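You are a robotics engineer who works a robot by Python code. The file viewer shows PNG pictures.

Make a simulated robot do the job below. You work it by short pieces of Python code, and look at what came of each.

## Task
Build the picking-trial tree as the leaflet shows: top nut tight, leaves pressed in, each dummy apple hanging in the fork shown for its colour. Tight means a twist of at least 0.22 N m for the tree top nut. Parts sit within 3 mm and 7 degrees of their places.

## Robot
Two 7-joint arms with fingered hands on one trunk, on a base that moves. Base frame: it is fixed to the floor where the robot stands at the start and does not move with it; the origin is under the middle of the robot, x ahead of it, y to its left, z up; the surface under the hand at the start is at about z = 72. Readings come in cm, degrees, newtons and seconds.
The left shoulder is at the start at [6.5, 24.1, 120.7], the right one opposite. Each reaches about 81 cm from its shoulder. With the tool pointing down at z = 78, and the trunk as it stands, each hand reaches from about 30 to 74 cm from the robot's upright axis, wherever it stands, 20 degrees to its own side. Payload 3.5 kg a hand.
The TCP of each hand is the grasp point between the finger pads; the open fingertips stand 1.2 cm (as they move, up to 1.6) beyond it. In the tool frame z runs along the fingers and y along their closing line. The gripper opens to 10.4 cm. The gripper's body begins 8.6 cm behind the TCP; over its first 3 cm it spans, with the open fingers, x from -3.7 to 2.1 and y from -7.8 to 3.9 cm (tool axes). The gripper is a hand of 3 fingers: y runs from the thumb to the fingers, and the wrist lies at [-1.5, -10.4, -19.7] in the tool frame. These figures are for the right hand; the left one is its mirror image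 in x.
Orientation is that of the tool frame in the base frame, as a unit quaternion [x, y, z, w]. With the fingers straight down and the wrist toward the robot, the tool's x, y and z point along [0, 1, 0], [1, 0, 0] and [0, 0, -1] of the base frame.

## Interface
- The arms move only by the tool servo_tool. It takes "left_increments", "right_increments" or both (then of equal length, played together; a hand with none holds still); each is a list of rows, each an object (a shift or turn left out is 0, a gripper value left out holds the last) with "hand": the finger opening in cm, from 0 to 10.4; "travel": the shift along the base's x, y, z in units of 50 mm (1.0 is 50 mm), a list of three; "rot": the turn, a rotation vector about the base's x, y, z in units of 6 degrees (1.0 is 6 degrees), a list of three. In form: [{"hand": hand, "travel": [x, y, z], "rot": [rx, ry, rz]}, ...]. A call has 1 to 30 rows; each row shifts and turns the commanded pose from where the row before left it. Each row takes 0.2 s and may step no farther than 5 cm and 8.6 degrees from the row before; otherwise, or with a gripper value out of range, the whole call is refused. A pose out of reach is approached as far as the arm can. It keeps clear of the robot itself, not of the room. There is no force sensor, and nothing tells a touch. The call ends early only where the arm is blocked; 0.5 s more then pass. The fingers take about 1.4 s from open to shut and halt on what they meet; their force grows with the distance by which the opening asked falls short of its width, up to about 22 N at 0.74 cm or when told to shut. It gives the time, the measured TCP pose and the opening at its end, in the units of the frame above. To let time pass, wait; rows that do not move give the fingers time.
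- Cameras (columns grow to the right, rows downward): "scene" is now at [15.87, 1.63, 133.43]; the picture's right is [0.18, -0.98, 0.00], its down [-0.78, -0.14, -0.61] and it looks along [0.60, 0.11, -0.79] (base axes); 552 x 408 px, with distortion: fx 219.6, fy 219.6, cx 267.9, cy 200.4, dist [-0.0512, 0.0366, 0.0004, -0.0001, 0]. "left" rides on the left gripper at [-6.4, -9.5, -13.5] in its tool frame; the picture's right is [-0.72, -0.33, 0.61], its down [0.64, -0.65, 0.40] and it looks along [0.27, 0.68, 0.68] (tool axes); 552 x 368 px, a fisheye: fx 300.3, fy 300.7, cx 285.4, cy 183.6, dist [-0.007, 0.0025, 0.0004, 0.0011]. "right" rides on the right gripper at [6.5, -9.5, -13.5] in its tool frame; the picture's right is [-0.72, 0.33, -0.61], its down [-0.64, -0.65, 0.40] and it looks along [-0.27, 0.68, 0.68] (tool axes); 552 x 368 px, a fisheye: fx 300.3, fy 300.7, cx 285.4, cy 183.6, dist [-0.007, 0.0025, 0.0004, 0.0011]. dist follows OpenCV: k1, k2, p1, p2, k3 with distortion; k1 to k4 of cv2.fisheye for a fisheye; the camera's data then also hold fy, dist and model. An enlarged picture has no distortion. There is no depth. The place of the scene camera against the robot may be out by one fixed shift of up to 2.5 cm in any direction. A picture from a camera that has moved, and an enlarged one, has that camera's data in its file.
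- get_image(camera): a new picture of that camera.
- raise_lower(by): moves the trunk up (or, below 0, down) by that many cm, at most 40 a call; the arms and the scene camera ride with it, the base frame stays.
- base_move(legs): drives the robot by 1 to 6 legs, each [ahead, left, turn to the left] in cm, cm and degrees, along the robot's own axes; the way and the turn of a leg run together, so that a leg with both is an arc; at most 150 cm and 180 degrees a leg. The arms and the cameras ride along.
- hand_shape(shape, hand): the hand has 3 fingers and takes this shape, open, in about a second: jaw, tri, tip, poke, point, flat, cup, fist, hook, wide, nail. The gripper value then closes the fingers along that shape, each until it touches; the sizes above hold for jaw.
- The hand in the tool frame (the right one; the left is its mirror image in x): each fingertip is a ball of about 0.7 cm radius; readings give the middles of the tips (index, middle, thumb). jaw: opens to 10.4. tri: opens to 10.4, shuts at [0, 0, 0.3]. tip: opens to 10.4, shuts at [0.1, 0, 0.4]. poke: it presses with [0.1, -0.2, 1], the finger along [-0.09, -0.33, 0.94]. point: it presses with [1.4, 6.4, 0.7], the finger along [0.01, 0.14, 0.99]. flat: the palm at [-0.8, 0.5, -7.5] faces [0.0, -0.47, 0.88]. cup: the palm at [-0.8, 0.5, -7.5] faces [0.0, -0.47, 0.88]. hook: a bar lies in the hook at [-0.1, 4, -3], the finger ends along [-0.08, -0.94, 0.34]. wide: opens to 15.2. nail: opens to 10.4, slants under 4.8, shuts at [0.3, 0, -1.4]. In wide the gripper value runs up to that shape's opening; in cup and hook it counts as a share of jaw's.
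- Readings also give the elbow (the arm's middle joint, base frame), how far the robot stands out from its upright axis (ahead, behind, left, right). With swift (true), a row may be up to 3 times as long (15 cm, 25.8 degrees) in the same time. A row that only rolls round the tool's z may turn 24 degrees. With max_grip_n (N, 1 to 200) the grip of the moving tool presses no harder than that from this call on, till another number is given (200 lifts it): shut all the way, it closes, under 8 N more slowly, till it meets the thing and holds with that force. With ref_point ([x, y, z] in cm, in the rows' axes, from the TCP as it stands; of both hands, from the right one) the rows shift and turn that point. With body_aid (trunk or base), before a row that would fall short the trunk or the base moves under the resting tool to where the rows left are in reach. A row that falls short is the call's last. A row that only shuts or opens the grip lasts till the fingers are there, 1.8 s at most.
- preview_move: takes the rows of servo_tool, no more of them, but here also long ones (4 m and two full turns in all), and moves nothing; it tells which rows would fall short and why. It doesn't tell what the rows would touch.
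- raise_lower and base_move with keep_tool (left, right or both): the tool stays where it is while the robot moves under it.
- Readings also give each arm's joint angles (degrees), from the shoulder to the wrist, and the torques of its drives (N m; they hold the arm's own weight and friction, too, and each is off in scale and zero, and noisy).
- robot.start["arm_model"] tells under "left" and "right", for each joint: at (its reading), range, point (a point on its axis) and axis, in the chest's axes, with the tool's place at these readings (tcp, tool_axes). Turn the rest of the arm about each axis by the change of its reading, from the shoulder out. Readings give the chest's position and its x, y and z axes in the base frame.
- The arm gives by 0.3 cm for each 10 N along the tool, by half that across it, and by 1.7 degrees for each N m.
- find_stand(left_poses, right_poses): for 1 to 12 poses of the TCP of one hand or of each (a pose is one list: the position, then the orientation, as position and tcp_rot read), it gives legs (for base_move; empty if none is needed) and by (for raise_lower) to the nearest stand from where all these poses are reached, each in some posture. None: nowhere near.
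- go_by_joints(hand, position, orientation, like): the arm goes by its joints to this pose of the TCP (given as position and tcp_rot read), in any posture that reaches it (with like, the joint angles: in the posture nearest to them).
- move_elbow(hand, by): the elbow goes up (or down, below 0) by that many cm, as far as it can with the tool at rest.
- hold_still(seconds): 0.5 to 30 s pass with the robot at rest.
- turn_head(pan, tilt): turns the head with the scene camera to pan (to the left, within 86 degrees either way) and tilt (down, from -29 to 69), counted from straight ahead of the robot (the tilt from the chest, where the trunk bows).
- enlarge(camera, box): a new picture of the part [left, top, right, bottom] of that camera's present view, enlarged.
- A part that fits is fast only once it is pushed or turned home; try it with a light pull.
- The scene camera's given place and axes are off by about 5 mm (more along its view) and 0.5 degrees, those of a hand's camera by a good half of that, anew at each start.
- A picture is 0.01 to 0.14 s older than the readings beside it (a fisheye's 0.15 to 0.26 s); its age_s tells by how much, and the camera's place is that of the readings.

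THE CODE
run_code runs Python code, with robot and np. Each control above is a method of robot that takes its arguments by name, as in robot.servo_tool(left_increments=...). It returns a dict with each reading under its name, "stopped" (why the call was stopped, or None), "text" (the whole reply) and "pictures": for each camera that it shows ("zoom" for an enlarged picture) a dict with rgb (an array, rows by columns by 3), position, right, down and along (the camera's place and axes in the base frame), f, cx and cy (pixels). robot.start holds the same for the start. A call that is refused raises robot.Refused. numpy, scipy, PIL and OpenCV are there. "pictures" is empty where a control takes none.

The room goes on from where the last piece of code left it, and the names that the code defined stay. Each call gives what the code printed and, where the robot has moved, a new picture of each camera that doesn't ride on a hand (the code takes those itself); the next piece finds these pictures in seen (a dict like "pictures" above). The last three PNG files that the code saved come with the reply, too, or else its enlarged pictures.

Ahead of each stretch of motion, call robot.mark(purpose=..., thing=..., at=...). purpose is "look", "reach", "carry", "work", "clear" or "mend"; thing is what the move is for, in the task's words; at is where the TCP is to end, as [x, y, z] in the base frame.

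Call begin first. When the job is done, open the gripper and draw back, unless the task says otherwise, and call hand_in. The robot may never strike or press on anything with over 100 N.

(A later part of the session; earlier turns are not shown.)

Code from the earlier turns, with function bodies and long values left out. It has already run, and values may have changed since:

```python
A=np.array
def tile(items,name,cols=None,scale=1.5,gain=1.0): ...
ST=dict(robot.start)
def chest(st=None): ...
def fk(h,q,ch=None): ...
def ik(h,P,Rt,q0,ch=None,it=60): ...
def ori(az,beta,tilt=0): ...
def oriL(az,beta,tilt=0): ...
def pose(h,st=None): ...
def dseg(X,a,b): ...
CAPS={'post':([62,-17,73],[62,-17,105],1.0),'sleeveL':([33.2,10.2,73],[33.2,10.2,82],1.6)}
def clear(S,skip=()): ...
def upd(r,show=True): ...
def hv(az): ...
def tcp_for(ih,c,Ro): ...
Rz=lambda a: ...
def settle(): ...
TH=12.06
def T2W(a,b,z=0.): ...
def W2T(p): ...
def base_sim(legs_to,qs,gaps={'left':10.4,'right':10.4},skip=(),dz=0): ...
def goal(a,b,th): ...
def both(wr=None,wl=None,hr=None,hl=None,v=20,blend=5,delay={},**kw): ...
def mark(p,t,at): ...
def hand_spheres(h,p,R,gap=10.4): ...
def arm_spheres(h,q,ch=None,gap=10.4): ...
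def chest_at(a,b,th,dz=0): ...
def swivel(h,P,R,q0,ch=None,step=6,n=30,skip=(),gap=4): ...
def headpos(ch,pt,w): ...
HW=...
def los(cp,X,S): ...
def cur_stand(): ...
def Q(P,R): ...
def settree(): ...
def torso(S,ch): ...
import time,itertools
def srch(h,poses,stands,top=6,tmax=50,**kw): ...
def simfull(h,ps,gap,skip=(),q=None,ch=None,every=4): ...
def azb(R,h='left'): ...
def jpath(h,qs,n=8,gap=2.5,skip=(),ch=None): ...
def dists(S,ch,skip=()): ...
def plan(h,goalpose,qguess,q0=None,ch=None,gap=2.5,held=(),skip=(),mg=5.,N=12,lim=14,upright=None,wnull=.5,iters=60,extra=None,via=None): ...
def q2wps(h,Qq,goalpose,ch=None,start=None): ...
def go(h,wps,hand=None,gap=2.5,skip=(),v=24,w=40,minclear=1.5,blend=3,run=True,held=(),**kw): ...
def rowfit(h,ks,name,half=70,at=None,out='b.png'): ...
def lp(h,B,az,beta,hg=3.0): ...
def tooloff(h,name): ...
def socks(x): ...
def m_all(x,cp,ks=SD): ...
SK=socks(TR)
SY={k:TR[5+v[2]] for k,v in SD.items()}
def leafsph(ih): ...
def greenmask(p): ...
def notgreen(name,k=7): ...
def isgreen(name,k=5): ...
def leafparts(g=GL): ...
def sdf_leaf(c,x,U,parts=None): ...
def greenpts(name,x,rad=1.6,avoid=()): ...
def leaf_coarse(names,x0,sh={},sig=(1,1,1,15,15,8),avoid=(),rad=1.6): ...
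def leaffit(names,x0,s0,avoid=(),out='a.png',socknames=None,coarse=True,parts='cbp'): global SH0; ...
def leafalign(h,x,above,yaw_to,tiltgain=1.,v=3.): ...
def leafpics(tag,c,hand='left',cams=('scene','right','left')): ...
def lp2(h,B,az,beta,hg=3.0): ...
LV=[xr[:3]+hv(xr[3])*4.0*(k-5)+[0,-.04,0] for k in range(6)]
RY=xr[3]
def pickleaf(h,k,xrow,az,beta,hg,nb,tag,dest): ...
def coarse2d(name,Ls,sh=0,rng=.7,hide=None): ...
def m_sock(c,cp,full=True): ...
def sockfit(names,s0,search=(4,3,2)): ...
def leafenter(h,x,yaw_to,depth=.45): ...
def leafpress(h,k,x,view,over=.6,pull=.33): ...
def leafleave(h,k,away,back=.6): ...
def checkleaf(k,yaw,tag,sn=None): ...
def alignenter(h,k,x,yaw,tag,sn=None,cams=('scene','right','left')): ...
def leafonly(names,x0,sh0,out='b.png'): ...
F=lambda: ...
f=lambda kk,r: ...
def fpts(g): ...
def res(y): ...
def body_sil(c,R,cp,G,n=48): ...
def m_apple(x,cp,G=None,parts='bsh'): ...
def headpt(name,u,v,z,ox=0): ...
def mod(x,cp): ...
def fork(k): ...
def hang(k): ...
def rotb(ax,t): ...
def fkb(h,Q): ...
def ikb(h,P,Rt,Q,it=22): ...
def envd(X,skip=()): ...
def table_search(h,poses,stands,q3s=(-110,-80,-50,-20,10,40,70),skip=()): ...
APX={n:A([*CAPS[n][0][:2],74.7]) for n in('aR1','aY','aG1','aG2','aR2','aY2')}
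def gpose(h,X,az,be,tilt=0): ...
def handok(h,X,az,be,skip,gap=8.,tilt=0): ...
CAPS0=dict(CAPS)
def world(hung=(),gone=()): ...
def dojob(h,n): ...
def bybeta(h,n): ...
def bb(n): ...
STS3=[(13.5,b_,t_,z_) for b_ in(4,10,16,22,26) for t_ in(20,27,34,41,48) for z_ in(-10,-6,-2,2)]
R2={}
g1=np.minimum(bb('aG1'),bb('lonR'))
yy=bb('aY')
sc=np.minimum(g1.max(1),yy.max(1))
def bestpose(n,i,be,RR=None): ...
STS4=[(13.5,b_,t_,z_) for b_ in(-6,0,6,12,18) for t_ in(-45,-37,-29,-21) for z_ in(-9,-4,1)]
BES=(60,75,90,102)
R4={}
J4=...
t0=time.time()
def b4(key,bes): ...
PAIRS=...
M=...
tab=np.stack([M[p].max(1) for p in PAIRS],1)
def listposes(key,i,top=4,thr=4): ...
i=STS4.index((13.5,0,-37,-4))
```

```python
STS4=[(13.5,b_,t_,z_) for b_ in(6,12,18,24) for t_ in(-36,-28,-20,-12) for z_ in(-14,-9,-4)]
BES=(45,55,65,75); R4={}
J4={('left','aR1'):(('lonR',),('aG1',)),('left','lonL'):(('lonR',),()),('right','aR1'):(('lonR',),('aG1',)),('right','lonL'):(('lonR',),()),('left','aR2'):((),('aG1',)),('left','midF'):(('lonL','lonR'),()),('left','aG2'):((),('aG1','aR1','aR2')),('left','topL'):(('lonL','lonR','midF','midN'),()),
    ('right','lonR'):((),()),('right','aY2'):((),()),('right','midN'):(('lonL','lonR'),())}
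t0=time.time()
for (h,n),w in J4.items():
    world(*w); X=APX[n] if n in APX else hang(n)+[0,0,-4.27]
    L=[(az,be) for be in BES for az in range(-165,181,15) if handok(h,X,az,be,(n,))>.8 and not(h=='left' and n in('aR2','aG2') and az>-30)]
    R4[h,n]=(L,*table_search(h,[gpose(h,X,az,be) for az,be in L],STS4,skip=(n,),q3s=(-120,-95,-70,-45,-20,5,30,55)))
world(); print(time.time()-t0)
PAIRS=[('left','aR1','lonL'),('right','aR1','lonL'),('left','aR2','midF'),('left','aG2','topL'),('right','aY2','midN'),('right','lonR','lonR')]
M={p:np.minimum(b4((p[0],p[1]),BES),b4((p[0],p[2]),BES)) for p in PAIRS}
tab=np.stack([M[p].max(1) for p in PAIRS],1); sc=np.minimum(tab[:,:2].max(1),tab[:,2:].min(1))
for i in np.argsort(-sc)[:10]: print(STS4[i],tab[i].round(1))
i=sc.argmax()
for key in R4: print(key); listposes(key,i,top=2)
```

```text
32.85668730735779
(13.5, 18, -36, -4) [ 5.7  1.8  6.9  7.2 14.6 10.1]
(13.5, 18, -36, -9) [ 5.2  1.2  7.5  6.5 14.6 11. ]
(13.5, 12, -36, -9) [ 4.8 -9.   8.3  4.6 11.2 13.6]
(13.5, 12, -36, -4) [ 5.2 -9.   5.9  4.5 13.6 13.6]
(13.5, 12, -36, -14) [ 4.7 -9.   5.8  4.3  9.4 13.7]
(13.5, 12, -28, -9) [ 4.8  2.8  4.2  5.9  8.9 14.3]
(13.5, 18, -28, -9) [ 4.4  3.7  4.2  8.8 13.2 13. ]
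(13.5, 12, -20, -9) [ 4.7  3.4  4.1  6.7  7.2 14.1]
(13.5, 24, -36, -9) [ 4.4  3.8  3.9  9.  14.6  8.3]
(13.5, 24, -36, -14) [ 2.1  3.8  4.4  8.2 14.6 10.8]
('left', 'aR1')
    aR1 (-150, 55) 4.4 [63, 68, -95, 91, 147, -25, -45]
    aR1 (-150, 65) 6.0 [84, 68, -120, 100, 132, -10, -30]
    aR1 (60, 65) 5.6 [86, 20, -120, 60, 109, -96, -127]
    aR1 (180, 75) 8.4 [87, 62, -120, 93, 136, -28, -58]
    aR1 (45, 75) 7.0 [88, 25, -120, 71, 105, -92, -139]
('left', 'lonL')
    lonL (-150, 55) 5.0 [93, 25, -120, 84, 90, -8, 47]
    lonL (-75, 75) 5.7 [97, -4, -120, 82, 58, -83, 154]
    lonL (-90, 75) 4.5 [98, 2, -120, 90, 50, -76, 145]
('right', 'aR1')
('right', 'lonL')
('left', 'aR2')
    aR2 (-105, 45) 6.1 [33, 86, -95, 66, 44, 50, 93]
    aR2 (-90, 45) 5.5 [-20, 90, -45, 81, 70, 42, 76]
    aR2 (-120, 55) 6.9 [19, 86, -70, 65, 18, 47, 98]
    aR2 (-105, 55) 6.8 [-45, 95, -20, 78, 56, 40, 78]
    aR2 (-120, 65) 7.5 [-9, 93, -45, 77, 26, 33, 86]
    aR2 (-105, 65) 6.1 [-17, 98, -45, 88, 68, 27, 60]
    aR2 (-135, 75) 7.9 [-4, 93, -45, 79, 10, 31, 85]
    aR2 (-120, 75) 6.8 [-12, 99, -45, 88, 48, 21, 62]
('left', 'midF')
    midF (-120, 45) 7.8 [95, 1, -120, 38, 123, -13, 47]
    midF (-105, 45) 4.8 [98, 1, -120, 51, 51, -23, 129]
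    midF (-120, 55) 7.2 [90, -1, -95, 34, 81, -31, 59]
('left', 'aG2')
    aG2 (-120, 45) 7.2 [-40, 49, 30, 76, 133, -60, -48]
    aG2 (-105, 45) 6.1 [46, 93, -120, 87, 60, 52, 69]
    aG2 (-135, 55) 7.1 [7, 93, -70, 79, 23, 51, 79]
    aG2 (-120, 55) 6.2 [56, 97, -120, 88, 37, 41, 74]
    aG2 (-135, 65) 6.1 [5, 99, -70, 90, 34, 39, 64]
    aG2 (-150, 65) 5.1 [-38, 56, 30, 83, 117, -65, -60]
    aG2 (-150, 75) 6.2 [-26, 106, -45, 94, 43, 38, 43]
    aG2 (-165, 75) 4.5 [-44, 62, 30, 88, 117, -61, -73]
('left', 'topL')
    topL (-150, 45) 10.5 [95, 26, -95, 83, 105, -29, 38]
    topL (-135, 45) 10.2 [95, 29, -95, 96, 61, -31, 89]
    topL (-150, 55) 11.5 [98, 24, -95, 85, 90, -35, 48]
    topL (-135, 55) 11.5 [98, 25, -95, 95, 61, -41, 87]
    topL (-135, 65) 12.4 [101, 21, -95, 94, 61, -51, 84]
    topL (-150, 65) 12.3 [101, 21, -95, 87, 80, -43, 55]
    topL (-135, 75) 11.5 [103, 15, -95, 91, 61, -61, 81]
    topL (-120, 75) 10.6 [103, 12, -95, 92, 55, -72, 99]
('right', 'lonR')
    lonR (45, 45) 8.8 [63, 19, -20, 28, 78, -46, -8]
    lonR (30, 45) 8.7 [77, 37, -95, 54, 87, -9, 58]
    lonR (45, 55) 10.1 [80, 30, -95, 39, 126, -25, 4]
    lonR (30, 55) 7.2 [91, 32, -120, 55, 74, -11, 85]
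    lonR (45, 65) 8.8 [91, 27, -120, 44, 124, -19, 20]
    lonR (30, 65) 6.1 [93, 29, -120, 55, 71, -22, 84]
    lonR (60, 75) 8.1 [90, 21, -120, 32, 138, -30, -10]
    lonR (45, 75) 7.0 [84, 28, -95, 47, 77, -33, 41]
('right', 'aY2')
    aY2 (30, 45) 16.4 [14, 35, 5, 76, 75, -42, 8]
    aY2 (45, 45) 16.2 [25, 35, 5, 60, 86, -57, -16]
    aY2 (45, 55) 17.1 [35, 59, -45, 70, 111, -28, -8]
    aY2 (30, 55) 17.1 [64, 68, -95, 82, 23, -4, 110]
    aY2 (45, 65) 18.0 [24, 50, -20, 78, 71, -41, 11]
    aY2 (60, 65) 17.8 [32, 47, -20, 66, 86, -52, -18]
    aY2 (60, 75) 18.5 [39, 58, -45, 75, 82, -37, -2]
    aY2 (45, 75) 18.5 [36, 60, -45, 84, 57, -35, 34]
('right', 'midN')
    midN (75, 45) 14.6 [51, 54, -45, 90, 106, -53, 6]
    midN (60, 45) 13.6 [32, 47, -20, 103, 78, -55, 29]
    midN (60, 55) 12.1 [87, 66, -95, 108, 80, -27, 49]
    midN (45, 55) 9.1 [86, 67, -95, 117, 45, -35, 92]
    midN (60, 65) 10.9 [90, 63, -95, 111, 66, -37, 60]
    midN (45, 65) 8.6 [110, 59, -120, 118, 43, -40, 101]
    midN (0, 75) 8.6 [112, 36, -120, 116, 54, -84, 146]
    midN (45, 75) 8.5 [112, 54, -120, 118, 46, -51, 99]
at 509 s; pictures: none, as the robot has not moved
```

```python
world(); CAPS.pop('LlonR'); print(cur_stand())
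STS5=[(a_,b_,t_,-5) for a_ in(-6,-2,2) for b_ in(-14,-10,-6,-2) for t_ in(30,36,42,48)]
Sl,Ql=table_search('right',[lp2('right',LV[0],RY,be) for be in (36,42)]+[lp2('right',SK['lonR'],SY['lonR']+90,be) for be in (36,42)],STS5,q3s=(-70,-50,-30,-15,0,15,30,45,60))
for i in np.argsort(-np.minimum(Sl[:,1],Sl[:,3]))[:6]: print(STS5[i],Sl[i].round(1),Ql[i,1].round(0),Ql[i,3].round(0))
```

```text
[  3.63  -8.16 -20.26  -0.69]
(-6, -10, 42, -5) [7.7 8.1 9.8 9. ] [ 32.  14. -70.  98. -37. -77. 135.] [-32. 120. -70.  97. 102.  84.  78.]
(-6, -14, 42, -5) [7.5 7.3 9.8 8.5] [ 36.   8. -70.  89. -36. -75. 136.] [-20. 121. -70. 104. 100.  74.  72.]
(-6, -6, 42, -5) [6.9 7.1 7.7 7.7] [ 28.  20. -70. 106. -39. -78. 136.] [-42. 117. -70.  88. 105.  92.  84.]
(-6, -10, 36, -5) [ 6.5  6.7 13.1 11.7] [ 33.   8. -70.  93. -38. -72. 132.] [-31.  39.  60.  98. 100. -51.   3.]
(-6, -6, 36, -5) [ 6.1  6.3 11.6 10.3] [ 29.  15. -70. 101. -39. -73. 132.] [-12. 116. -70.  90.  87.  68.  81.]
(-6, -14, 48, -5) [8.6 9.3 6.1 6.1] [ 36.  15. -70.  95. -35. -80. 139.] [-46. 122. -70. 102. 113.  97.  78.]
at 509 s; pictures: none, as the robot has not moved
```

```python
S0=(-5,-11,41,-5); ch0=chest_at(*S0)
Gp=lp2('right',LV[0],RY,40); G=(Gp[0]+[0,0,5.5],Gp[1]); Gs=lp2('right',SK['lonR']+[0,0,2.2],SY['lonR']+90,40)
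for t in swivel('right',*G,[32,14,-70,98,-37,-77,135],ch0,step=10,n=9): print('rack',t[0].round(0),round(t[1]),W2T(t[2]).round(0),(dists(arm_spheres('right',t[0],ch0,3)[40:],ch0)).min().round(1))
for t in swivel('right',*Gs,[-31,39,60,98,100,-51,3],ch0,step=10,n=9): print('sock',t[0].round(0),round(t[1]),W2T(t[2]).round(0),(dists(arm_spheres('right',t[0],ch0,3)[40:],ch0)).min().round(1))
```

```text
rack [  1. -17. -31. 105. -54. -48.  93.] 6 [  9. -18.  87.] -6.3
rack [  8.  -8. -39. 105. -51. -58. 103.] 15 [ 14. -19.  86.] -2.1
rack [ 16.   0. -48. 105. -47. -67. 112.] 23 [ 20. -19.  86.] 1.7
rack [ 25.   7. -58. 105. -42. -75. 121.] 30 [ 25. -19.  87.] 4.9
rack [ 34.  12. -69. 105. -35. -82. 130.] 33 [ 29. -18.  89.] 6.1
rack [ 44.  15. -80. 105. -28. -88. 139.] 27 [ 33. -16.  91.] 6.1
rack [ 55.  15. -91. 105. -21. -93. 149.] 22 [ 36. -14.  95.] 6.1
rack [  65.   14. -102.  105.  -13.  -96.  159.] 13 [ 38. -12.  98.] 6.1
rack [  74.   11. -112.  105.   -4.  -97.  169.] 3 [ 39.  -9. 102.] 6.1
sock [  23.   23.   92.  102.   57. -111.   -5.] 4 [ 31. -31.  90.] 5.1
sock [  12.   23.   87.  102.   67. -101.    0.] 14 [ 27. -34.  89.] 6.1
sock [ -0.  24.  82. 102.  76. -89.   4.] 26 [ 24. -38.  90.] 6.1
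sock [-13.  26.  78. 102.  85. -77.   6.] 38 [ 20. -42.  91.] 6.1
sock [-25.  29.  73. 102.  93. -66.   6.] 41 [ 18. -46.  94.] 6.1
sock [-37.  32.  70. 102. 103. -54.   5.] 29 [ 17. -49.  98.] 6.1
sock [-48.  36.  67. 102. 114. -44.   0.] 18 [ 16. -51. 102.] 6.1
sock [-58.  40.  66. 102. 126. -36.  -7.] 8 [ 16. -53. 106.] 6.1
at 509 s; pictures: none, as the robot has not moved
```

```python
cs=cur_stand()
def rel(ah,le,z,sd=None):
    sd=cs if sd is None else sd; v=Rz(sd[2])@A([ah,le,0.]); return T2W(sd[0]+v[0],sd[1]+v[1],z)
GT=(rel(40,-14,96),ori(TH+cs[2]+65,40))
for t in swivel('right',*GT,[32,25,-50,110,30,-80,80],step=10,n=6): print(t[0].round(0),round(t[1]),W2T(t[2]).round(0),(dists(arm_spheres('right',t[0],chest(),3),chest())).min().round(1))
GL_=(rel(44,12,122),oriL(TH+cs[2]-70,58))
for t in swivel('left',*GL_,ST['left_joint angles'],step=10,n=4): print('L',t[0].round(0),round(t[1]),W2T(t[2]).round(0),(dists(arm_spheres('left',t[0],chest(),3),chest())).min().round(1))
```

```text
L [110.  48. -62. 130.  77. -95. 111.] 14 [ 45.  24. 126.] 6.1
L [122.  51. -75. 130.  80. -86. 112.] 14 [ 44.  26. 129.] 6.1
L [133.  52. -88. 130.  83. -78. 113.] 14 [ 42.  27. 132.] 6.1
L [ 145.   51. -102.  130.   86.  -70.  114.] 14 [ 40.  27. 135.] 6.1
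L [ 157.   49. -115.  130.   89.  -62.  115.] 13 [ 37.  28. 138.] 6.1
L [ 168.   44. -128.  130.   93.  -53.  114.] 2 [ 34.  27. 141.] 6.1
at 509 s; pictures: none, as the robot has not moved
```

```python
Qq=plan('right',G,[30,10,-64,105,-38,-79,126],ch=ch0,gap=3,N=12,skip=('post','brL','brM','brT','LlonL','LmidF','LmidN','LtopR','LtopL'),via=[[30,32,-35,105,50,-65,60]])
for q in Qq:
    p,R,pts,_=fk('right',q,chest()); print(q.round(0),W2T(p).round(0),azb(R,'right'),dists(arm_spheres('right',q,chest(),3),chest()).min().round(1),end=' '); base_sim(goal(*S0[:3]),{'right':q},{'right':3},dz=-4.3)
```

```text
plan cost 9.3 t 3.9 min clear [3.4, 4.7, 5.5, 5.5, 5.0, 4.9, 4.9, 4.9, 5.3, 5.6, 5.8, 4.4, 2.0]
[ 28.  48. -18.  83. 115. -59.  -0.] [ 43. -50.  94.] (81, 26, 0) 6.1 right {'leaflet': 2.1, 'post': -6.0, 'brL': 2.3, 'brM': -4.6, 'brT': -2.1, 'LlonL': -2.5, 'LmidF': -0.1, 'LmidN': -5.1, 'LtopR': 0.6, 'LtopL': 1.4} tcp end (table) [50.14  3.5  89.32] elbow [ 37.57 -34.88  97.34]
[ 29.  57. -22.  89. 108. -61.  12.] [ 39. -50.  92.] (82, 34, -11) 6.1 right {'leaflet': 3.9, 'post': -5.7, 'brL': 1.3, 'brM': -3.0, 'brT': -5.0, 'LlonL': -1.8, 'LmidF': 0.9, 'LmidN': -4.1, 'LtopR': -2.3, 'LtopL': -1.8} tcp end (table) [48.84  0.08 88.19] elbow [ 38.59 -37.46 100.46]
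[ 31.  62. -27.  97. 101. -64.  23.] [ 36. -49.  92.] (82, 39, -19) 6.1 right {'leaflet': 5.1, 'post': -4.2, 'brL': 1.9, 'brM': -3.2, 'aY2': 10.4, 'brT': -4.5, 'LlonL': -1.9, 'LmidF': 2.9, 'LmidN': -4.1, 'LtopR': -2.0, 'LtopL': -4.0} tcp end (table) [46.33 -1.79 87.79] elbow [ 39.15 -38.77 102.62]
[ 33.  64. -31. 106.  94. -68.  34.] [ 34. -46.  92.] (81, 43, -25) 6.1 right {'leaflet': 5.2, 'post': -0.7, 'brL': 3.9, 'brM': -2.5, 'aY2': 9.5, 'brT': -1.0, 'LlonL': 0.5, 'LmidF': 6.4, 'LmidN': -4.3, 'LtopR': 1.3, 'LtopL': -1.1} tcp end (table) [43.24 -2.5  87.76] elbow [ 39.53 -39.15 103.78]
[ 36.  64. -34. 115.  86. -71.  45.] [ 33. -43.  92.] (79, 47, -27) 6.1 right {'leaflet': 5.2, 'post': 2.9, 'brL': 6.6, 'brM': -2.2, 'aY2': 9.7, 'brT': 2.7, 'LlonL': 3.4, 'LmidF': 9.9, 'LmidN': -2.0, 'LtopR': 4.7, 'LtopL': 2.3} tcp end (table) [40.06 -2.17 87.87] elbow [ 39.87 -38.73 103.94]
[ 38.  61. -37. 122.  77. -74.  55.] [ 33. -40.  92.] (77, 51, -26) 6.1 right {'leaflet': 5.7, 'post': 5.7, 'brL': 8.9, 'brM': -1.8, 'aY2': 10.7, 'brT': 6.0, 'LlonL': 6.2, 'LmidN': 0.5, 'LtopR': 8.6, 'LtopL': 6.2} tcp end (table) [37.19 -0.67 87.98] elbow [ 40.17 -37.4  103.09]
[ 40.  56. -40. 128.  66. -77.  65.] [ 34. -37.  92.] (73, 55, -22) 6.1 right {'leaflet': 5.8, 'post': 7.3, 'brL': 10.0, 'brM': -2.0, 'brT': 7.2, 'LlonL': 7.9, 'LmidN': 2.2, 'LtopR': 9.9, 'LtopL': 8.8} tcp end (table) [35.08  1.96 87.9 ] elbow [ 40.28 -35.21 101.41]
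[ 40.  50. -43. 130.  53. -79.  75.] [ 37. -34.  92.] (68, 58, -18) 5.4 right {'leaflet': 5.8, 'post': 7.9, 'brL': 10.0, 'brM': -1.7, 'brT': 7.7, 'LlonL': 8.4, 'LmidN': 2.8, 'LtopR': 10.9, 'LtopL': 9.2} tcp end (table) [33.87  5.42 87.6 ] elbow [ 39.91 -32.48  99.18]
[ 39.  43. -47. 131.  38. -81.  85.] [ 40. -32.  91.] (61, 59, -12) 3.0 right {'leaflet': 4.9, 'post': 7.8, 'brL': 9.1, 'brM': -1.9, 'brT': 7.7, 'LlonL': 7.3, 'LmidN': 2.6, 'LtopR': 11.3, 'LtopL': 9.1} tcp end (table) [33.45  9.23 87.13] elbow [ 38.77 -29.64  96.66]
[ 37.  35. -50. 130.  20. -82.  95.] [ 43. -30.  91.] (52, 56, -7) 1.5 right {'leaflet': 3.3, 'post': 6.5, 'brL': 7.6, 'brM': -1.7, 'aY2': 10.8, 'brT': 7.6, 'lf0': 10.3, 'LlonL': 5.9, 'LmidN': 2.1, 'LtopR': 11.4, 'LtopL': 9.3} tcp end (table) [33.32 13.   86.72] elbow [ 36.71 -26.94  93.96]
[ 34.  27. -54. 126.   1. -82. 104.] [ 46. -28.  91.] (42, 51, -2) 0.1 right {'leaflet': 1.2, 'post': 5.2, 'brL': 5.7, 'brM': -1.8, 'aY2': 10.1, 'brT': 7.6, 'lf0': 8.0, 'LlonL': 4.5, 'LmidN': 1.8, 'LtopR': 11.4, 'LtopL': 9.5} tcp end (table) [33.25 16.63 86.26] elbow [ 33.74 -24.26  91.34]
[ 31.  18. -58. 118. -19. -81. 114.] [ 49. -27.  90.] (32, 44, 3) -1.8 right {'leaflet': -0.5, 'table': 11.3, 'post': 3.4, 'brL': 3.6, 'brM': -2.0, 'aY2': 11.2, 'brT': 7.9, 'lf0': 5.7, 'rack': 11.0, 'LlonL': 2.7, 'LmidF': 11.8, 'LmidN': 1.7, 'LtopR': 11.6, 'LtopL': 10.1} tcp end (table) [33.05 20.09 85.53] elbow [ 30.24 -21.45  89.31]
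[ 30.  10. -64. 105. -38. -79. 125.] [ 52. -24.  88.] (24, 37, 11) -1.9 right {'leaflet': -0.8, 'table': 10.2, 'post': 2.1, 'brL': 1.4, 'brM': -1.9, 'brT': 8.6, 'lf0': 3.6, 'rack': 9.5, 'LlonL': 0.9, 'LmidF': 11.0, 'LmidN': 2.4, 'LtopL': 11.0} tcp end (table) [32.5  23.49 84.17] elbow [ 26.9  -18.34  88.27]
at 509 s; pictures: none, as the robot has not moved
```

```python
for q in ([15,22,-35,120,30,-70,70],[18,30,-35,122,45,-75,65],[12,30,-25,120,50,-72,55],[20,20,-40,120,30,-75,75],[10,25,-25,115,50,-70,55],[15,15,-35,115,30,-70,70]):
    q=A(q,float); p,R,pts,_=fk('right',q,chest()); S=arm_spheres('right',q,chest(),3); print(q,W2T(p).round(0),azb(R,'right'),dists(S,chest()).min().round(1),round(torso(np.vstack([S[:-20],S[-20::2]]),chest()),1),end=' '); base_sim(goal(*S0[:3]),{'right':q},{'right':3})
ql,_=ik('left',*GL_,ST['left_joint angles']); print(ql); base_sim(goal(*S0[:3]),{'left':ql},{'left':3})
```

```text
[ 15.  22. -35. 120.  30. -70.  70.] [ 40. -23.  84.] (66, 43, -20) 2.4 9.3 right {'leaflet': 5.2, 'table': 9.4, 'post': 10.8, 'brL': 9.8, 'brM': 1.8, 'lf0': 8.7, 'LlonL': 10.2, 'LmidN': 8.4} tcp end (table) [25.52 13.65 83.95] elbow [ 26.76 -28.06  91.99]
[ 18.  30. -35. 122.  45. -75.  65.] [ 36. -25.  84.] (75, 42, -26) 4.3 12.3 right {'leaflet': 7.8, 'table': 9.5, 'brM': 2.6, 'aY2': 11.6, 'LlonL': 11.7, 'LmidN': 9.4} tcp end (table) [24.92  9.05 84.22] elbow [ 30.18 -30.23  93.96]
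[ 12.  30. -25. 120.  50. -72.  55.] [ 36. -28.  84.] (75, 40, -23) 6.1 14.1 right {'leaflet': 6.4, 'table': 9.3, 'post': 10.7, 'brL': 10.5, 'brM': 1.4, 'aY2': 10.5, 'LlonL': 10.2, 'LmidN': 8.1} tcp end (table) [27.98  7.7  83.97] elbow [ 28.51 -32.17  93.58]
[ 20.  20. -40. 120.  30. -75.  75.] [ 40. -20.  85.] (67, 42, -22) 1.2 8.5 right {'leaflet': 6.0, 'table': 10.5, 'post': 11.3, 'brL': 10.3, 'brM': 1.2, 'lf0': 9.4, 'LlonL': 10.5, 'LmidN': 8.0} tcp end (table) [23.12 15.05 85.16] elbow [ 27.75 -25.61  92.22]
[ 10.  25. -25. 115.  50. -70.  55.] [ 36. -26.  82.] (75, 34, -28) 6.1 12.6 right {'leaflet': 5.7, 'table': 7.1, 'post': 11.3, 'brL': 10.6, 'brM': 1.9, 'aY2': 9.7, 'lf0': 10.9, 'LlonL': 10.8, 'LmidN': 8.6} tcp end (table) [26.2   9.25 81.97] elbow [ 26.29 -30.95  92.31]
[ 15.  15. -35. 115.  30. -70.  70.] [ 41. -20.  84.] (67, 37, -24) 2.8 7.3 right {'leaflet': 4.3, 'table': 8.9, 'post': 10.4, 'brL': 9.2, 'brM': 2.8, 'lf0': 7.6, 'rack': 11.2, 'LlonL': 9.7, 'LmidN': 9.0} tcp end (table) [23.05 16.53 83.61] elbow [ 24.52 -25.29  91.02]
[ 145.36   51.11 -101.94  129.78   86.03  -70.31  114.24]
left {} tcp end (table) [ 20.33  26.92 122.  ] elbow [-19.    37.61 135.3 ]
at 509 s; pictures: none, as the robot has not moved
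```

```python
def sim2(wps,qs,gaps,dz=0,show=9):
    x0=A(ST['robot x, y, heading'],float); c,C=chest(); loc=Rz(-x0[2])@(c-[x0[0],x0[1],0]); Cl=Rz(-x0[2])@C; K=[x0]+[A(goal(*w)) for w in wps]
    for h,q in qs.items():
        best={}
        for k0,k1 in zip(K,K[1:]):
            for t in np.linspace(0,1,12):
                x_,y_,hd=k0*(1-t)+k1*t; ch=(A([x_,y_,dz])+Rz(hd)@loc,Rz(hd)@Cl); cl=clear(arm_spheres(h,q,ch,gaps[h]))
                for n in cl: best[n]=min(best.get(n,99),cl[n])
        print(h,{n:v for n,v in best.items() if v<show},'tcp',W2T(fk(h,q,ch)[0]).round(0),'elbow',W2T(fk(h,q,ch)[2][3]).round(0))
S0=(-6,-10,41,-.7); ch0=chest_at(*S0)
qT=A([24,34,-40,122,45,-76,68.]); GT=fk('right',qT,chest())[:2]; print(W2T(GT[0]),azb(GT[1],'right'))
GL_=(rel(46,13,115),oriL(TH+cs[2]-70,58)); ql,_=ik('left',*GL_,ST['left_joint angles']); print(ql)
sim2([(-6,-9.5,-8),S0[:3]],{'right':qT,'left':ql},{'right':3,'left':3})
Qq=plan('right',G,[32,12,-66,105,-36,-80,128],q0=qT,ch=ch0,gap=3,N=8); print(Qq.round(0))
```

```text
[ 35.95 -26.5   84.25] (73, 47, -25)
[ 137.17   53.5  -108.49  134.2    71.39  -65.08  119.1 ]
right {'leaflet': 8.7, 'brM': 4.1} tcp [26. 10. 84.] elbow [ 32. -29.  96.]
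left {} tcp [ 20.  30. 115.] elbow [-19.  40. 132.]
plan cost 2.7 t 1.0 min clear [4.3, 5.1, 6.5, 7.8, 7.1, 6.7, 5.9, 4.4, 2.0]
[[ 24.  34. -40. 122.  45. -76.  68.]
 [ 25.  30. -42. 123.  34. -80.  76.]
 [ 25.  26. -43. 123.  22. -83.  83.]
 [ 25.  23. -45. 123.  10. -85.  90.]
 [ 24.  19. -47. 121.  -2. -85.  96.]
 [ 23.  15. -49. 118. -13. -83. 102.]
 [ 22.  12. -51. 113. -25. -79. 109.]
 [ 21.  10. -54. 106. -35. -73. 117.]
 [ 21.   8. -56.  97. -44. -67. 126.]]
at 509 s; pictures: none, as the robot has not moved
```

```python
qT=A([20,32,-37,123,43,-76,67.]); GT=fk('right',qT,chest())[:2]
Qr=plan('right',GT,qT,gap=4,N=6); wr=q2wps('right',Qr,GT); go('right',wr,gap=4,run=False)
p,R=pose('left'); wl=[(p+[0,0.3,5.5],R),GL_]; q=go('left',wl,gap=3,skip=('LtopL',),run=False)
sim2([(-6,-9.5,-8),S0[:3]],{'right':Qr[-1],'left':q},{'right':3,'left':3})
```

```text
plan cost 4.4 t 1.0 min clear [12.5, 11.8, 10.6, 8.5, 7.0, 5.3, 4.4]
rows 9 err 0.01 margin 21 q [ 32.  42. -53. 123.  46. -66.  78.] {'brM': 4.4} every row is in reach
rows 7 err 0.02 margin 10 q [ 137.   54. -108.  134.   71.  -65.  119.] {'post': 2.6, 'brT': 3.5} every row is in reach
right {'brM': 2.5, 'LmidN': 8.8} tcp [25. 10. 84.] elbow [ 35. -30.  98.]
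left {} tcp [ 20.  30. 115.] elbow [-19.  40. 132.]
at 509 s; pictures: scene
```

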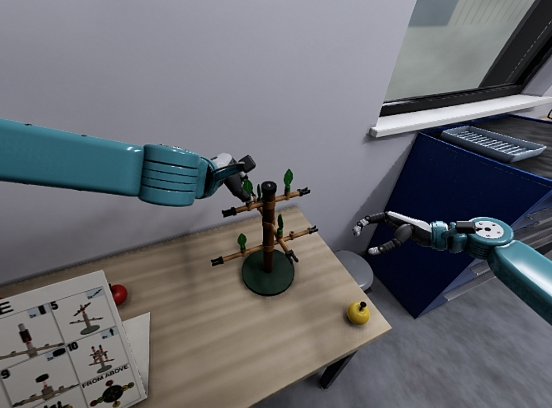

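```python
mark('clear','leaf',GL_[0]); both(wr=wr,wl=wl,hr=3.0,v=20,blend=3); settle()
Qn=lambda:{h:A(ST[h+'_joint angles'],float) for h in('right','left')}
sim2([(-6,-9.5,-8),S0[:3]],Qn(),{'right':3,'left':3})
N=leafpics('c5',SK['topL']+[0,0,2.6],cams=('scene',)); xc=leafonly(N,[*SK['topL'],0,0,105],{'scene':A([.15,-.08,-.24])})
```

```text
right p [ 40.23 -17.87  84.37] z [-0.27  0.64 -0.71] y [ 0.9  -0.08 -0.42] gap 2.75 q [ 30.  41. -50. 123.  46. -67.  76.] elbow [ 17. -51.  98.] t 511.0
left p [ 52.66  -0.98 115.11] z [ 0.1  -0.52 -0.85] y [ 0.98  0.2  -0.  ] gap 2.94 q [ 137.   54. -108.  134.   72.  -65.  118.] elbow [ 34.  36. 132.] t 511.0
right {'brM': 2.3, 'LmidN': 8.5} tcp [25. 10. 84.] elbow [ 35. -30.  98.]
left {} tcp [ 20.  30. 115.] elbow [-20.  40. 132.]
fit [60.379, -12.006, 103.288, -0.433, 0.468, 105.758]
  sd [0.01, 0.01, 0.01, 0.125, 0.547, 0.838] inl ['48/55'] {'scene': [0.07, -0.09, -0.17, 0.0, -0.0, -0.0]}
at 512 s; pictures: scene, b.png
```

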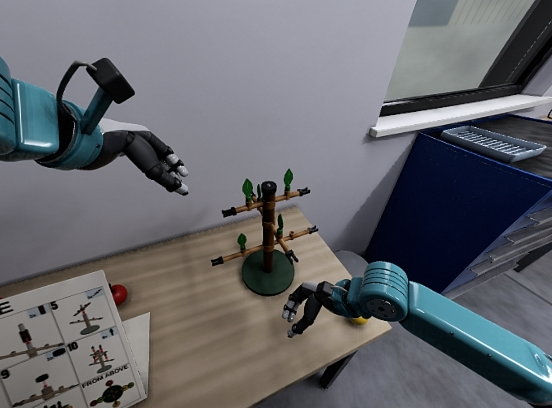

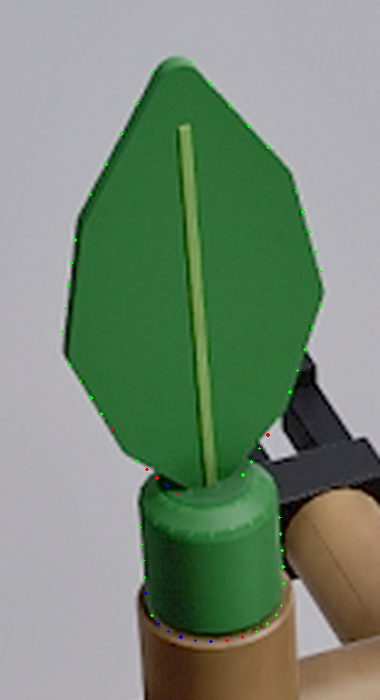

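```python
mark('reach','leaf',Gp[0])
upd(robot.move_elbow(hand='right',by=-5)); print(Qn()['right'])
sim2([(-6,-9.5,-8),S0[:3]],Qn(),{'right':3,'left':3})
def legs(wps):
    x0=list(ST['robot x, y, heading']); L=[]
    for w in wps:
        g=goal(*w); d=(Rz(-x0[2])@A([g[0]-x0[0],g[1]-x0[1],0]))[:2]; th=np.radians(g[2]-x0[2])
        if abs(th)>1e-4: d=np.linalg.solve(A([[np.sin(th),-(1-np.cos(th))],[1-np.cos(th),np.sin(th)]])/th,d)
        L.append([float(d[0]),float(d[1]),float(np.degrees(th))]); x0=g
    return L
def drive2(wps,**kw):
    r=upd(robot.base_move(legs=legs(wps),**kw)); print('stand',cur_stand().round(1),r.get('stopped'),'t',ST['t']); return r
sim2([S0[:3]],Qn(),{'right':3,'left':3})
```

```text
[ 17.4  28.8 -32.6 123.   42.5 -79.1  63.6]
right {'brM': 4.4} tcp [25. 10. 84.] elbow [ 29. -29.  94.]
left {} tcp [ 20.  30. 115.] elbow [-20.  40. 132.]
right {'leaflet': 7.6, 'brM': 2.3, 'LmidN': 8.9} tcp [25. 10. 84.] elbow [ 29. -29.  94.]
left {} tcp [ 20.  30. 115.] elbow [-20.  40. 132.]
at 512 s; pictures: scene
```

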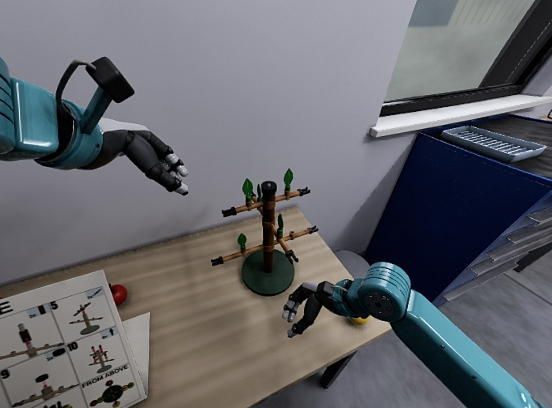

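```python
drive2([(-6,-9.5,-12),S0[:3]]); settle()
Qq=plan('right',G,[25,10,-60,100,-40,-72,126],gap=3,N=8); print(Qq.round(0)); jw=q2wps('right',Qq,G); go('right',jw,hand=3.0,gap=3,run=False)
hp=headpos(chest(),[-60,40],HW); print(W2T(hp))
S=np.vstack([np.c_[np.linspace(a_,b_,30),np.full(30,r_)] for n,(a_,b_,r_) in CAPS.items() if n in('post','brM','brT','LmidN')]); print([los(hp,SK['lonR']+[0,0,z],S) for z in(0,1.5,3,5)])
```

```text
stand [-6.  -9.9 40.1 -0.8] None t 516.0
plan cost 3.0 t 1.8 min clear [7.9, 8.5, 9.1, 8.0, 7.3, 6.8, 5.6, 4.4, 2.0]
[[ 18.  29. -33. 123.  42. -79.  64.]
 [ 20.  25. -35. 123.  32. -85.  72.]
 [ 22.  21. -38. 123.  20. -90.  80.]
 [ 23.  17. -41. 122.   9. -92.  87.]
 [ 23.  13. -44. 120.  -3. -92.  94.]
 [ 22.  11. -47. 117. -15. -89. 101.]
 [ 21.   9. -50. 113. -26. -84. 108.]
 [ 21.   8. -53. 106. -35. -76. 116.]
 [ 21.   8. -56.  97. -43. -66. 125.]]
rows 13 err 0.01 margin 20 q [ 20.   7. -55.  97. -44. -65. 124.] {'lf0': 2.0, 'torso': 2.6} every row is in reach
[  9.32  -9.08 135.35]
[1.6, 2.1, 2.0, 2.0]
at 517 s; pictures: scene
```

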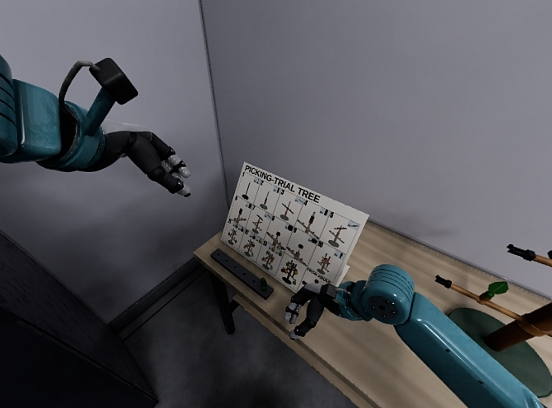

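```python
a=robot.enlarge(camera='scene',box=[215,205,345,300])['pictures']['zoom']
mark('reach','leaf',Gp[0]); go('right',jw,hand=3.0,gap=3); settle()
xr2=rowfit('right',[0],'rr6',75); ROWPIC='rr6'; print(xr2); tile([a],'a.png',scale=2.2,gain=1.3)
```

```text
rows 13 err 0.01 margin 20 q [ 20.   7. -55.  97. -44. -65. 124.] {'lf0': 2.0, 'torso': 2.6} every row is in reach
right at [32.81 23.13 82.37] err [ 0.06 -0.05 -0.04] [-0.2  0.1  0.3] gap 2.73 q [ 22.   9. -57.  98. -42. -67. 126.] t 519.4
fit [26.924, 29.559, 73.412, 102.06]
  sd [0.081, 0.068, 0.179, 1.5] inl ['12/18'] {'right': [0.0, 0.0, 0.0, 0.0, 0.0, -0.0]}
off the nominal [-0.11 -0.05 -0.02]
[ 26.92  29.56  73.41 102.06]
at 520 s; pictures: scene, b.png, a.png
```

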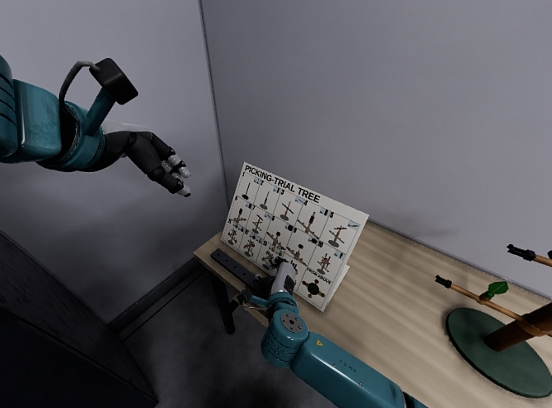

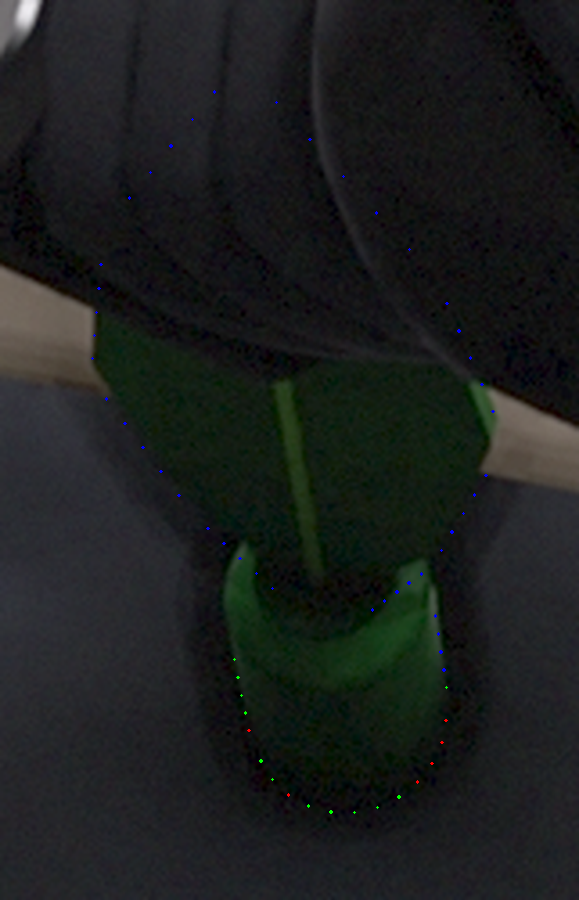

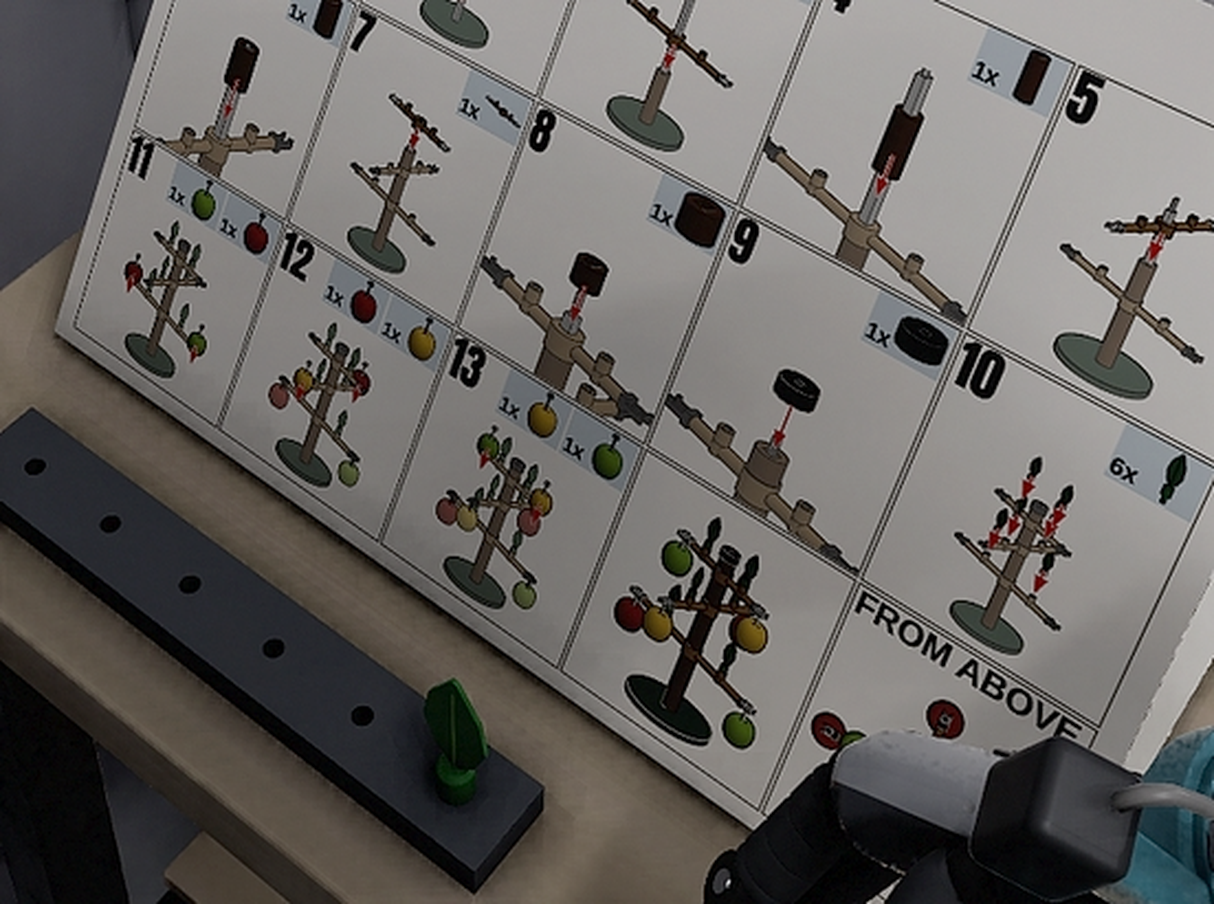

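```python
IHr=pickleaf('right',0,xr2,RY,40,3.2,[],'p6',SK['lonR'])
```

```text
right at [27.14 29.75 77.26] gap 2.73 tq [7.18, -3.06, 2.3, 5.71, -0.84, 0.22, 0.0]
fit [27.062, 29.638, 73.316, 0.0, 0.0, 101.991]
  sd [0.129, 0.098, 0.118, 0.479] inl ['10/14'] {'right': [-0.0, -0.0, 0.0, 0.0, 0.0, 0.0]}
pinch error [-0.08  0.07  0.06]
gap 0.0 [[0.59, 0.57, 0.43], [-1.1, 0.53, 0.37], [0.06, -0.69, 0.29]] p [27.15 29.74 77.27]
right at [26.91 29.33 85.07] gap 0.0 tq [7.44, -2.62, 1.39, 5.36, -0.83, 0.5, 0.1]
fit [27.04, 29.449, 81.199, -2.092, 5.137, 101.621]
  sd [0.049, 0.036, 0.078, 0.386, 0.445, 1.292] inl ['24/27'] {'right': [0.0, 0.0, 0.0, 0.0, -0.0, -0.0]}
in hand [-2.84 -0.49  2.52] normal [ 0.15 -0.97 -0.21] [[0.47, 0.67, 0.38], [-1.1, 0.53, 0.37], [0.05, -0.65, 0.29]]
at 525 s; pictures: scene, b.png, a.png
```

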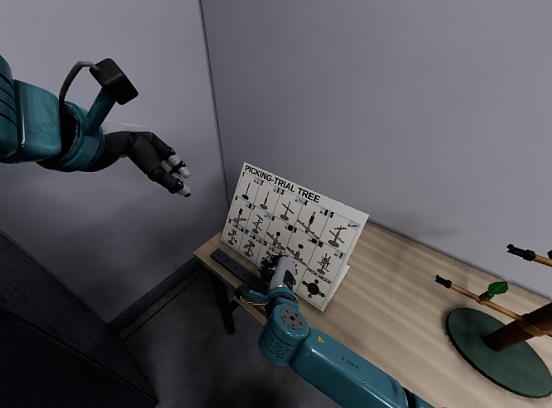

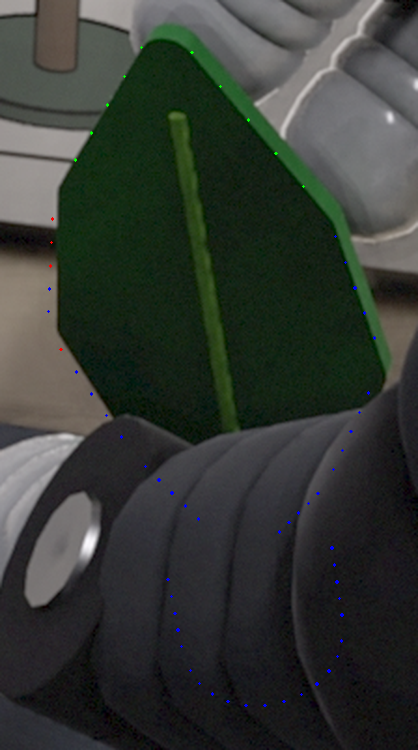

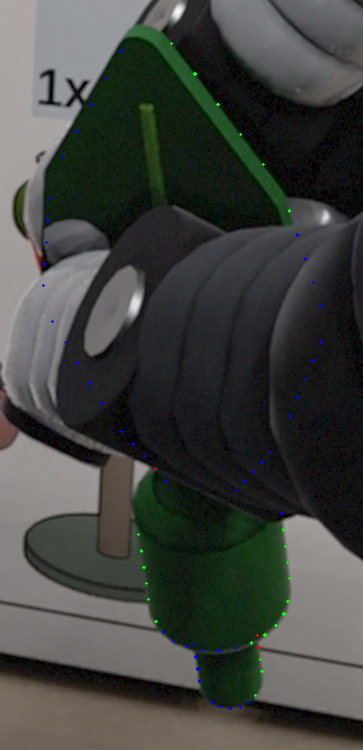

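```python
k='lonR'; CAPS0.pop('lf0',None); CAPS.pop('LlonR',None)
G=tcp_for(IHr,SK[k]+[0,0,2.3],Rz(SY[k]+90)); print(W2T(G[0]),azb(G[1],'right'))
Qq=plan('right',G,[-25,29,73,102,93,-66,6],held=leafsph(IHr),gap=.3,via=[[20,25,-35,125,25,-80,75],[0,38,10,132,75,-80,45],[-28,38,60,125,95,-70,15]],N=16,upright=IHr[1][:,2],mg=4.5)
print(np.c_[Qq,A([W2T(fk('right',q,chest())[0]) for q in Qq])].round(0)); jw=q2wps('right',Qq,G); go('right',jw,gap=.3,held=leafsph(IHr),run=False)
```

```text
[ 56.43 -37.03  93.5 ] (87, 37, 14)
plan cost 31.1 t 7.8 min clear [5.3, 6.5, 7.0, 6.3, 5.6, 4.4, 4.2, 5.8, 7.0, 5.8, 4.5, 4.5, 4.5, 4.3, 4.4, 4.0, 1.1]
[[ 23.   9. -57. 102. -40. -71. 122.  32.  23.  85.]
 [ 26.   8. -53. 110. -39. -82. 112.  37.  21.  91.]
 [ 30.   9. -46. 117. -33. -91. 103.  40.  19.  96.]
 [ 34.  12. -36. 124. -20. -94.  94.  44.  17. 101.]
 [ 34.  19. -24. 129.  -2. -92.  86.  46.  14. 104.]
 [ 30.  27. -11. 131.  18. -83.  79.  48.  10. 105.]
 [ 21.  34.   3. 132.  38. -73.  69.  49.   6. 107.]
 [ 12.  40.  17. 131.  55. -66.  58.  50.   1. 107.]
 [  3.  41.  31. 131.  69. -66.  46.  50.  -4. 108.]
 [ -5.  38.  46. 131.  81. -69.  36.  49. -10. 108.]
 [-11.  33.  60. 130.  91. -75.  27.  47. -16. 108.]
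 [-16.  28.  72. 130.  97. -80.  21.  46. -22. 108.]
 [-19.  22.  82. 127. 101. -84.  15.  44. -27. 107.]
 [-21.  18.  88. 123. 101. -85.   9.  44. -32. 105.]
 [-21.  15.  88. 116.  99. -84.   3.  45. -36. 101.]
 [-17.  16.  84. 106.  94. -81.  -3.  49. -37.  97.]
 [-10.  24.  75.  93.  87. -74.  -8.  56. -37.  94.]]
rows 23 err 0.02 margin 12 q [-18.  27.  70.  93.  94. -66.  -8.] {'leaflet': 4.5, 'post': 4.4, 'brL': 2.0, 'brM': 3.1, 'brT': 0.8, 'LmidN': 3.9, 'LtopL': 4.3, 'torso': 3.4} every row is in reach
at 525 s; pictures: scene
```

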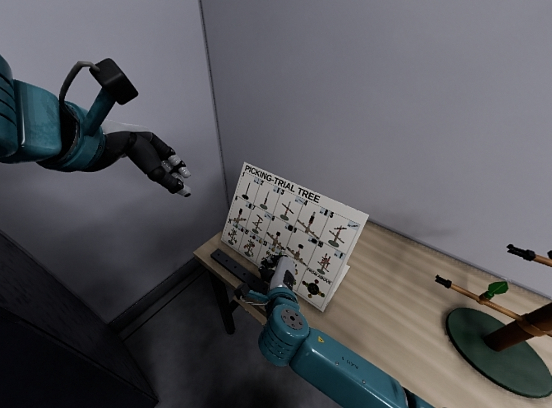

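```python
G=tcp_for(IHr,SK[k]+[0,0,1.95],Rz(SY[k]+90))
S=hand_spheres('right',*G,.3); d=dseg(S[:,:3],*CAPS['brT'][:2])-S[:,3]-CAPS['brT'][2]; j=d.argmin(); print(d.min(),j//4,W2T(S[j,:3]),S[j,3])
Q2=plan('right',G,[-25,29,73,102,93,-66,6],held=leafsph(IHr),gap=.3,via=[[5,15,-35,110,-25,-60,105],[-15,25,-5,115,10,-50,75],[-30,30,35,118,60,-55,35]],N=16,upright=IHr[1][:,2],mg=4.5)
print(np.c_[Q2,A([W2T(fk('right',q,chest())[0]) for q in Q2])].round(0)); jw2=q2wps('right',Q2,G); go('right',jw2,gap=.3,held=leafsph(IHr),run=False)
```

```text
1.3756909244565714 4 [ 57.61 -42.6   98.83] 1.3
plan cost 32.2 t 10.3 min clear [5.3, 6.4, 8.4, 11.0, 8.2, 4.5, 4.5, 6.0, 6.0, 4.7, 4.4, 5.6, 4.3, 4.3, 4.7, 4.2, 1.4]
[[ 23.   9. -57. 102. -40. -71. 122.  32.  23.  85.]
 [ 27.   8. -53. 111. -35. -82. 110.  35.  23.  92.]
 [ 32.   8. -47. 120. -25. -90.  98.  36.  21.  97.]
 [ 36.  12. -38. 126.  -8. -93.  88.  38.  20. 101.]
 [ 37.  18. -28. 130.  14. -89.  78.  38.  18. 104.]
 [ 32.  26. -18. 131.  34. -79.  67.  39.  15. 104.]
 [ 22.  33.  -9. 130.  51. -66.  53.  39.  11. 102.]
 [  8.  38.  -1. 129.  64. -54.  38.  39.   7.  99.]
 [ -8.  38.   6. 128.  74. -43.  21.  38.   3.  95.]
 [-23.  33.  13. 126.  81. -35.   6.  38.  -2.  91.]
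 [-34.  25.  18. 124.  88. -29.  -7.  38.  -7.  87.]
 [-41.  18.  24. 121.  95. -26. -16.  39. -13.  83.]
 [-44.  12.  32. 117. 103. -27. -22.  40. -19.  82.]
 [-45.  10.  40. 114. 110. -30. -24.  42. -26.  82.]
 [-45.  15.  49. 110. 115. -35. -24.  46. -31.  85.]
 [-44.  24.  56. 103. 119. -39. -21.  50. -35.  89.]
 [-42.  36.  59.  92. 121. -43. -18.  56. -37.  93.]]
rows 25 err 0.02 margin 13 q [-47.  38.  57.  92. 129. -39. -22.] {'post': 3.9, 'brL': 1.3, 'brM': 2.6, 'brT': 1.4, 'torso': 3.4} every row is in reach
at 525 s; pictures: scene
```

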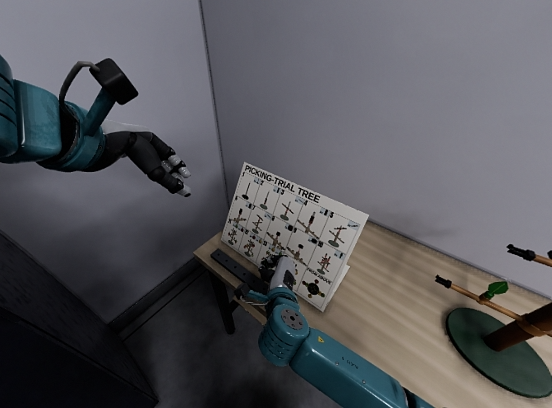

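```python
G1=(G[0]-6*hv(TH)+[0,0,.6],G[1])
Qq=plan('right',G1,[-25,22,78,108,98,-72,3],held=leafsph(IHr),gap=.3,via=[[34,12,-36,124,-20,-94,94],[21,34,3,132,38,-73,69],[-5,38,46,131,81,-69,36],[-19,22,82,127,101,-84,15]],N=15,upright=IHr[1][:,2],mg=4.8)
print(np.c_[Qq,A([W2T(fk('right',q,chest())[0]) for q in Qq])].round(0)); jw=q2wps('right',Qq,G1)+[G]; go('right',jw,gap=.3,held=leafsph(IHr),run=False)
def armgap(Qr,Ql=None):
    Sl=arm_spheres('left',Qn()['left'] if Ql is None else Ql,chest(),3)
    return round(min((np.linalg.norm(S[:,None,:3]-Sl[None,:,:3],axis=2)-S[:,None,3]-Sl[None,:,3]).min() for S in [arm_spheres('right',q,chest(),3) for q in Qr]),1)
print(armgap(Qq))
```

```text
plan cost 28.2 t 1.6 min clear [5.3, 6.5, 7.0, 6.3, 5.6, 4.7, 4.5, 5.8, 6.8, 5.1, 4.6, 6.2, 4.6, 4.6, 4.8, 3.5]
[[ 23.   9. -57. 102. -40. -71. 122.  32.  23.  85.]
 [ 26.   8. -52. 110. -39. -83. 112.  37.  21.  91.]
 [ 31.   8. -45. 117. -33. -92. 102.  41.  19.  97.]
 [ 34.  11. -35. 124. -20. -96.  93.  44.  16. 101.]
 [ 35.  18. -22. 129.  -1. -94.  84.  47.  13. 104.]
 [ 30.  26.  -8. 131.  20. -85.  76.  49.   9. 106.]
 [ 21.  32.   7. 132.  40. -76.  65.  50.   5. 107.]
 [ 13.  37.  22. 131.  58. -71.  53.  50.  -1. 108.]
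 [  4.  37.  37. 131.  73. -73.  41.  49.  -6. 108.]
 [ -3.  34.  52. 130.  85. -78.  32.  48. -12. 109.]
 [ -8.  31.  66. 129.  94. -84.  25.  46. -19. 108.]
 [-13.  27.  78. 127. 100. -89.  19.  45. -25. 108.]
 [-16.  23.  87. 123. 102. -93.  13.  44. -30. 106.]
 [-17.  20.  90. 117.  99. -92.   7.  45. -34. 104.]
 [-14.  17.  87. 111.  93. -88.  -0.  47. -36.  99.]
 [-11.  15.  83. 103.  86. -82.  -7.  50. -37.  94.]]
rows 23 err 0.01 margin 12 q [-14.  25.  73.  92.  90. -70.  -9.] {'leaflet': 4.6, 'post': 4.4, 'brL': 1.6, 'brM': 3.4, 'brT': 1.3, 'LmidN': 4.3, 'LtopL': 4.7, 'torso': 3.4} every row is in reach
11.0
at 525 s; pictures: scene
```

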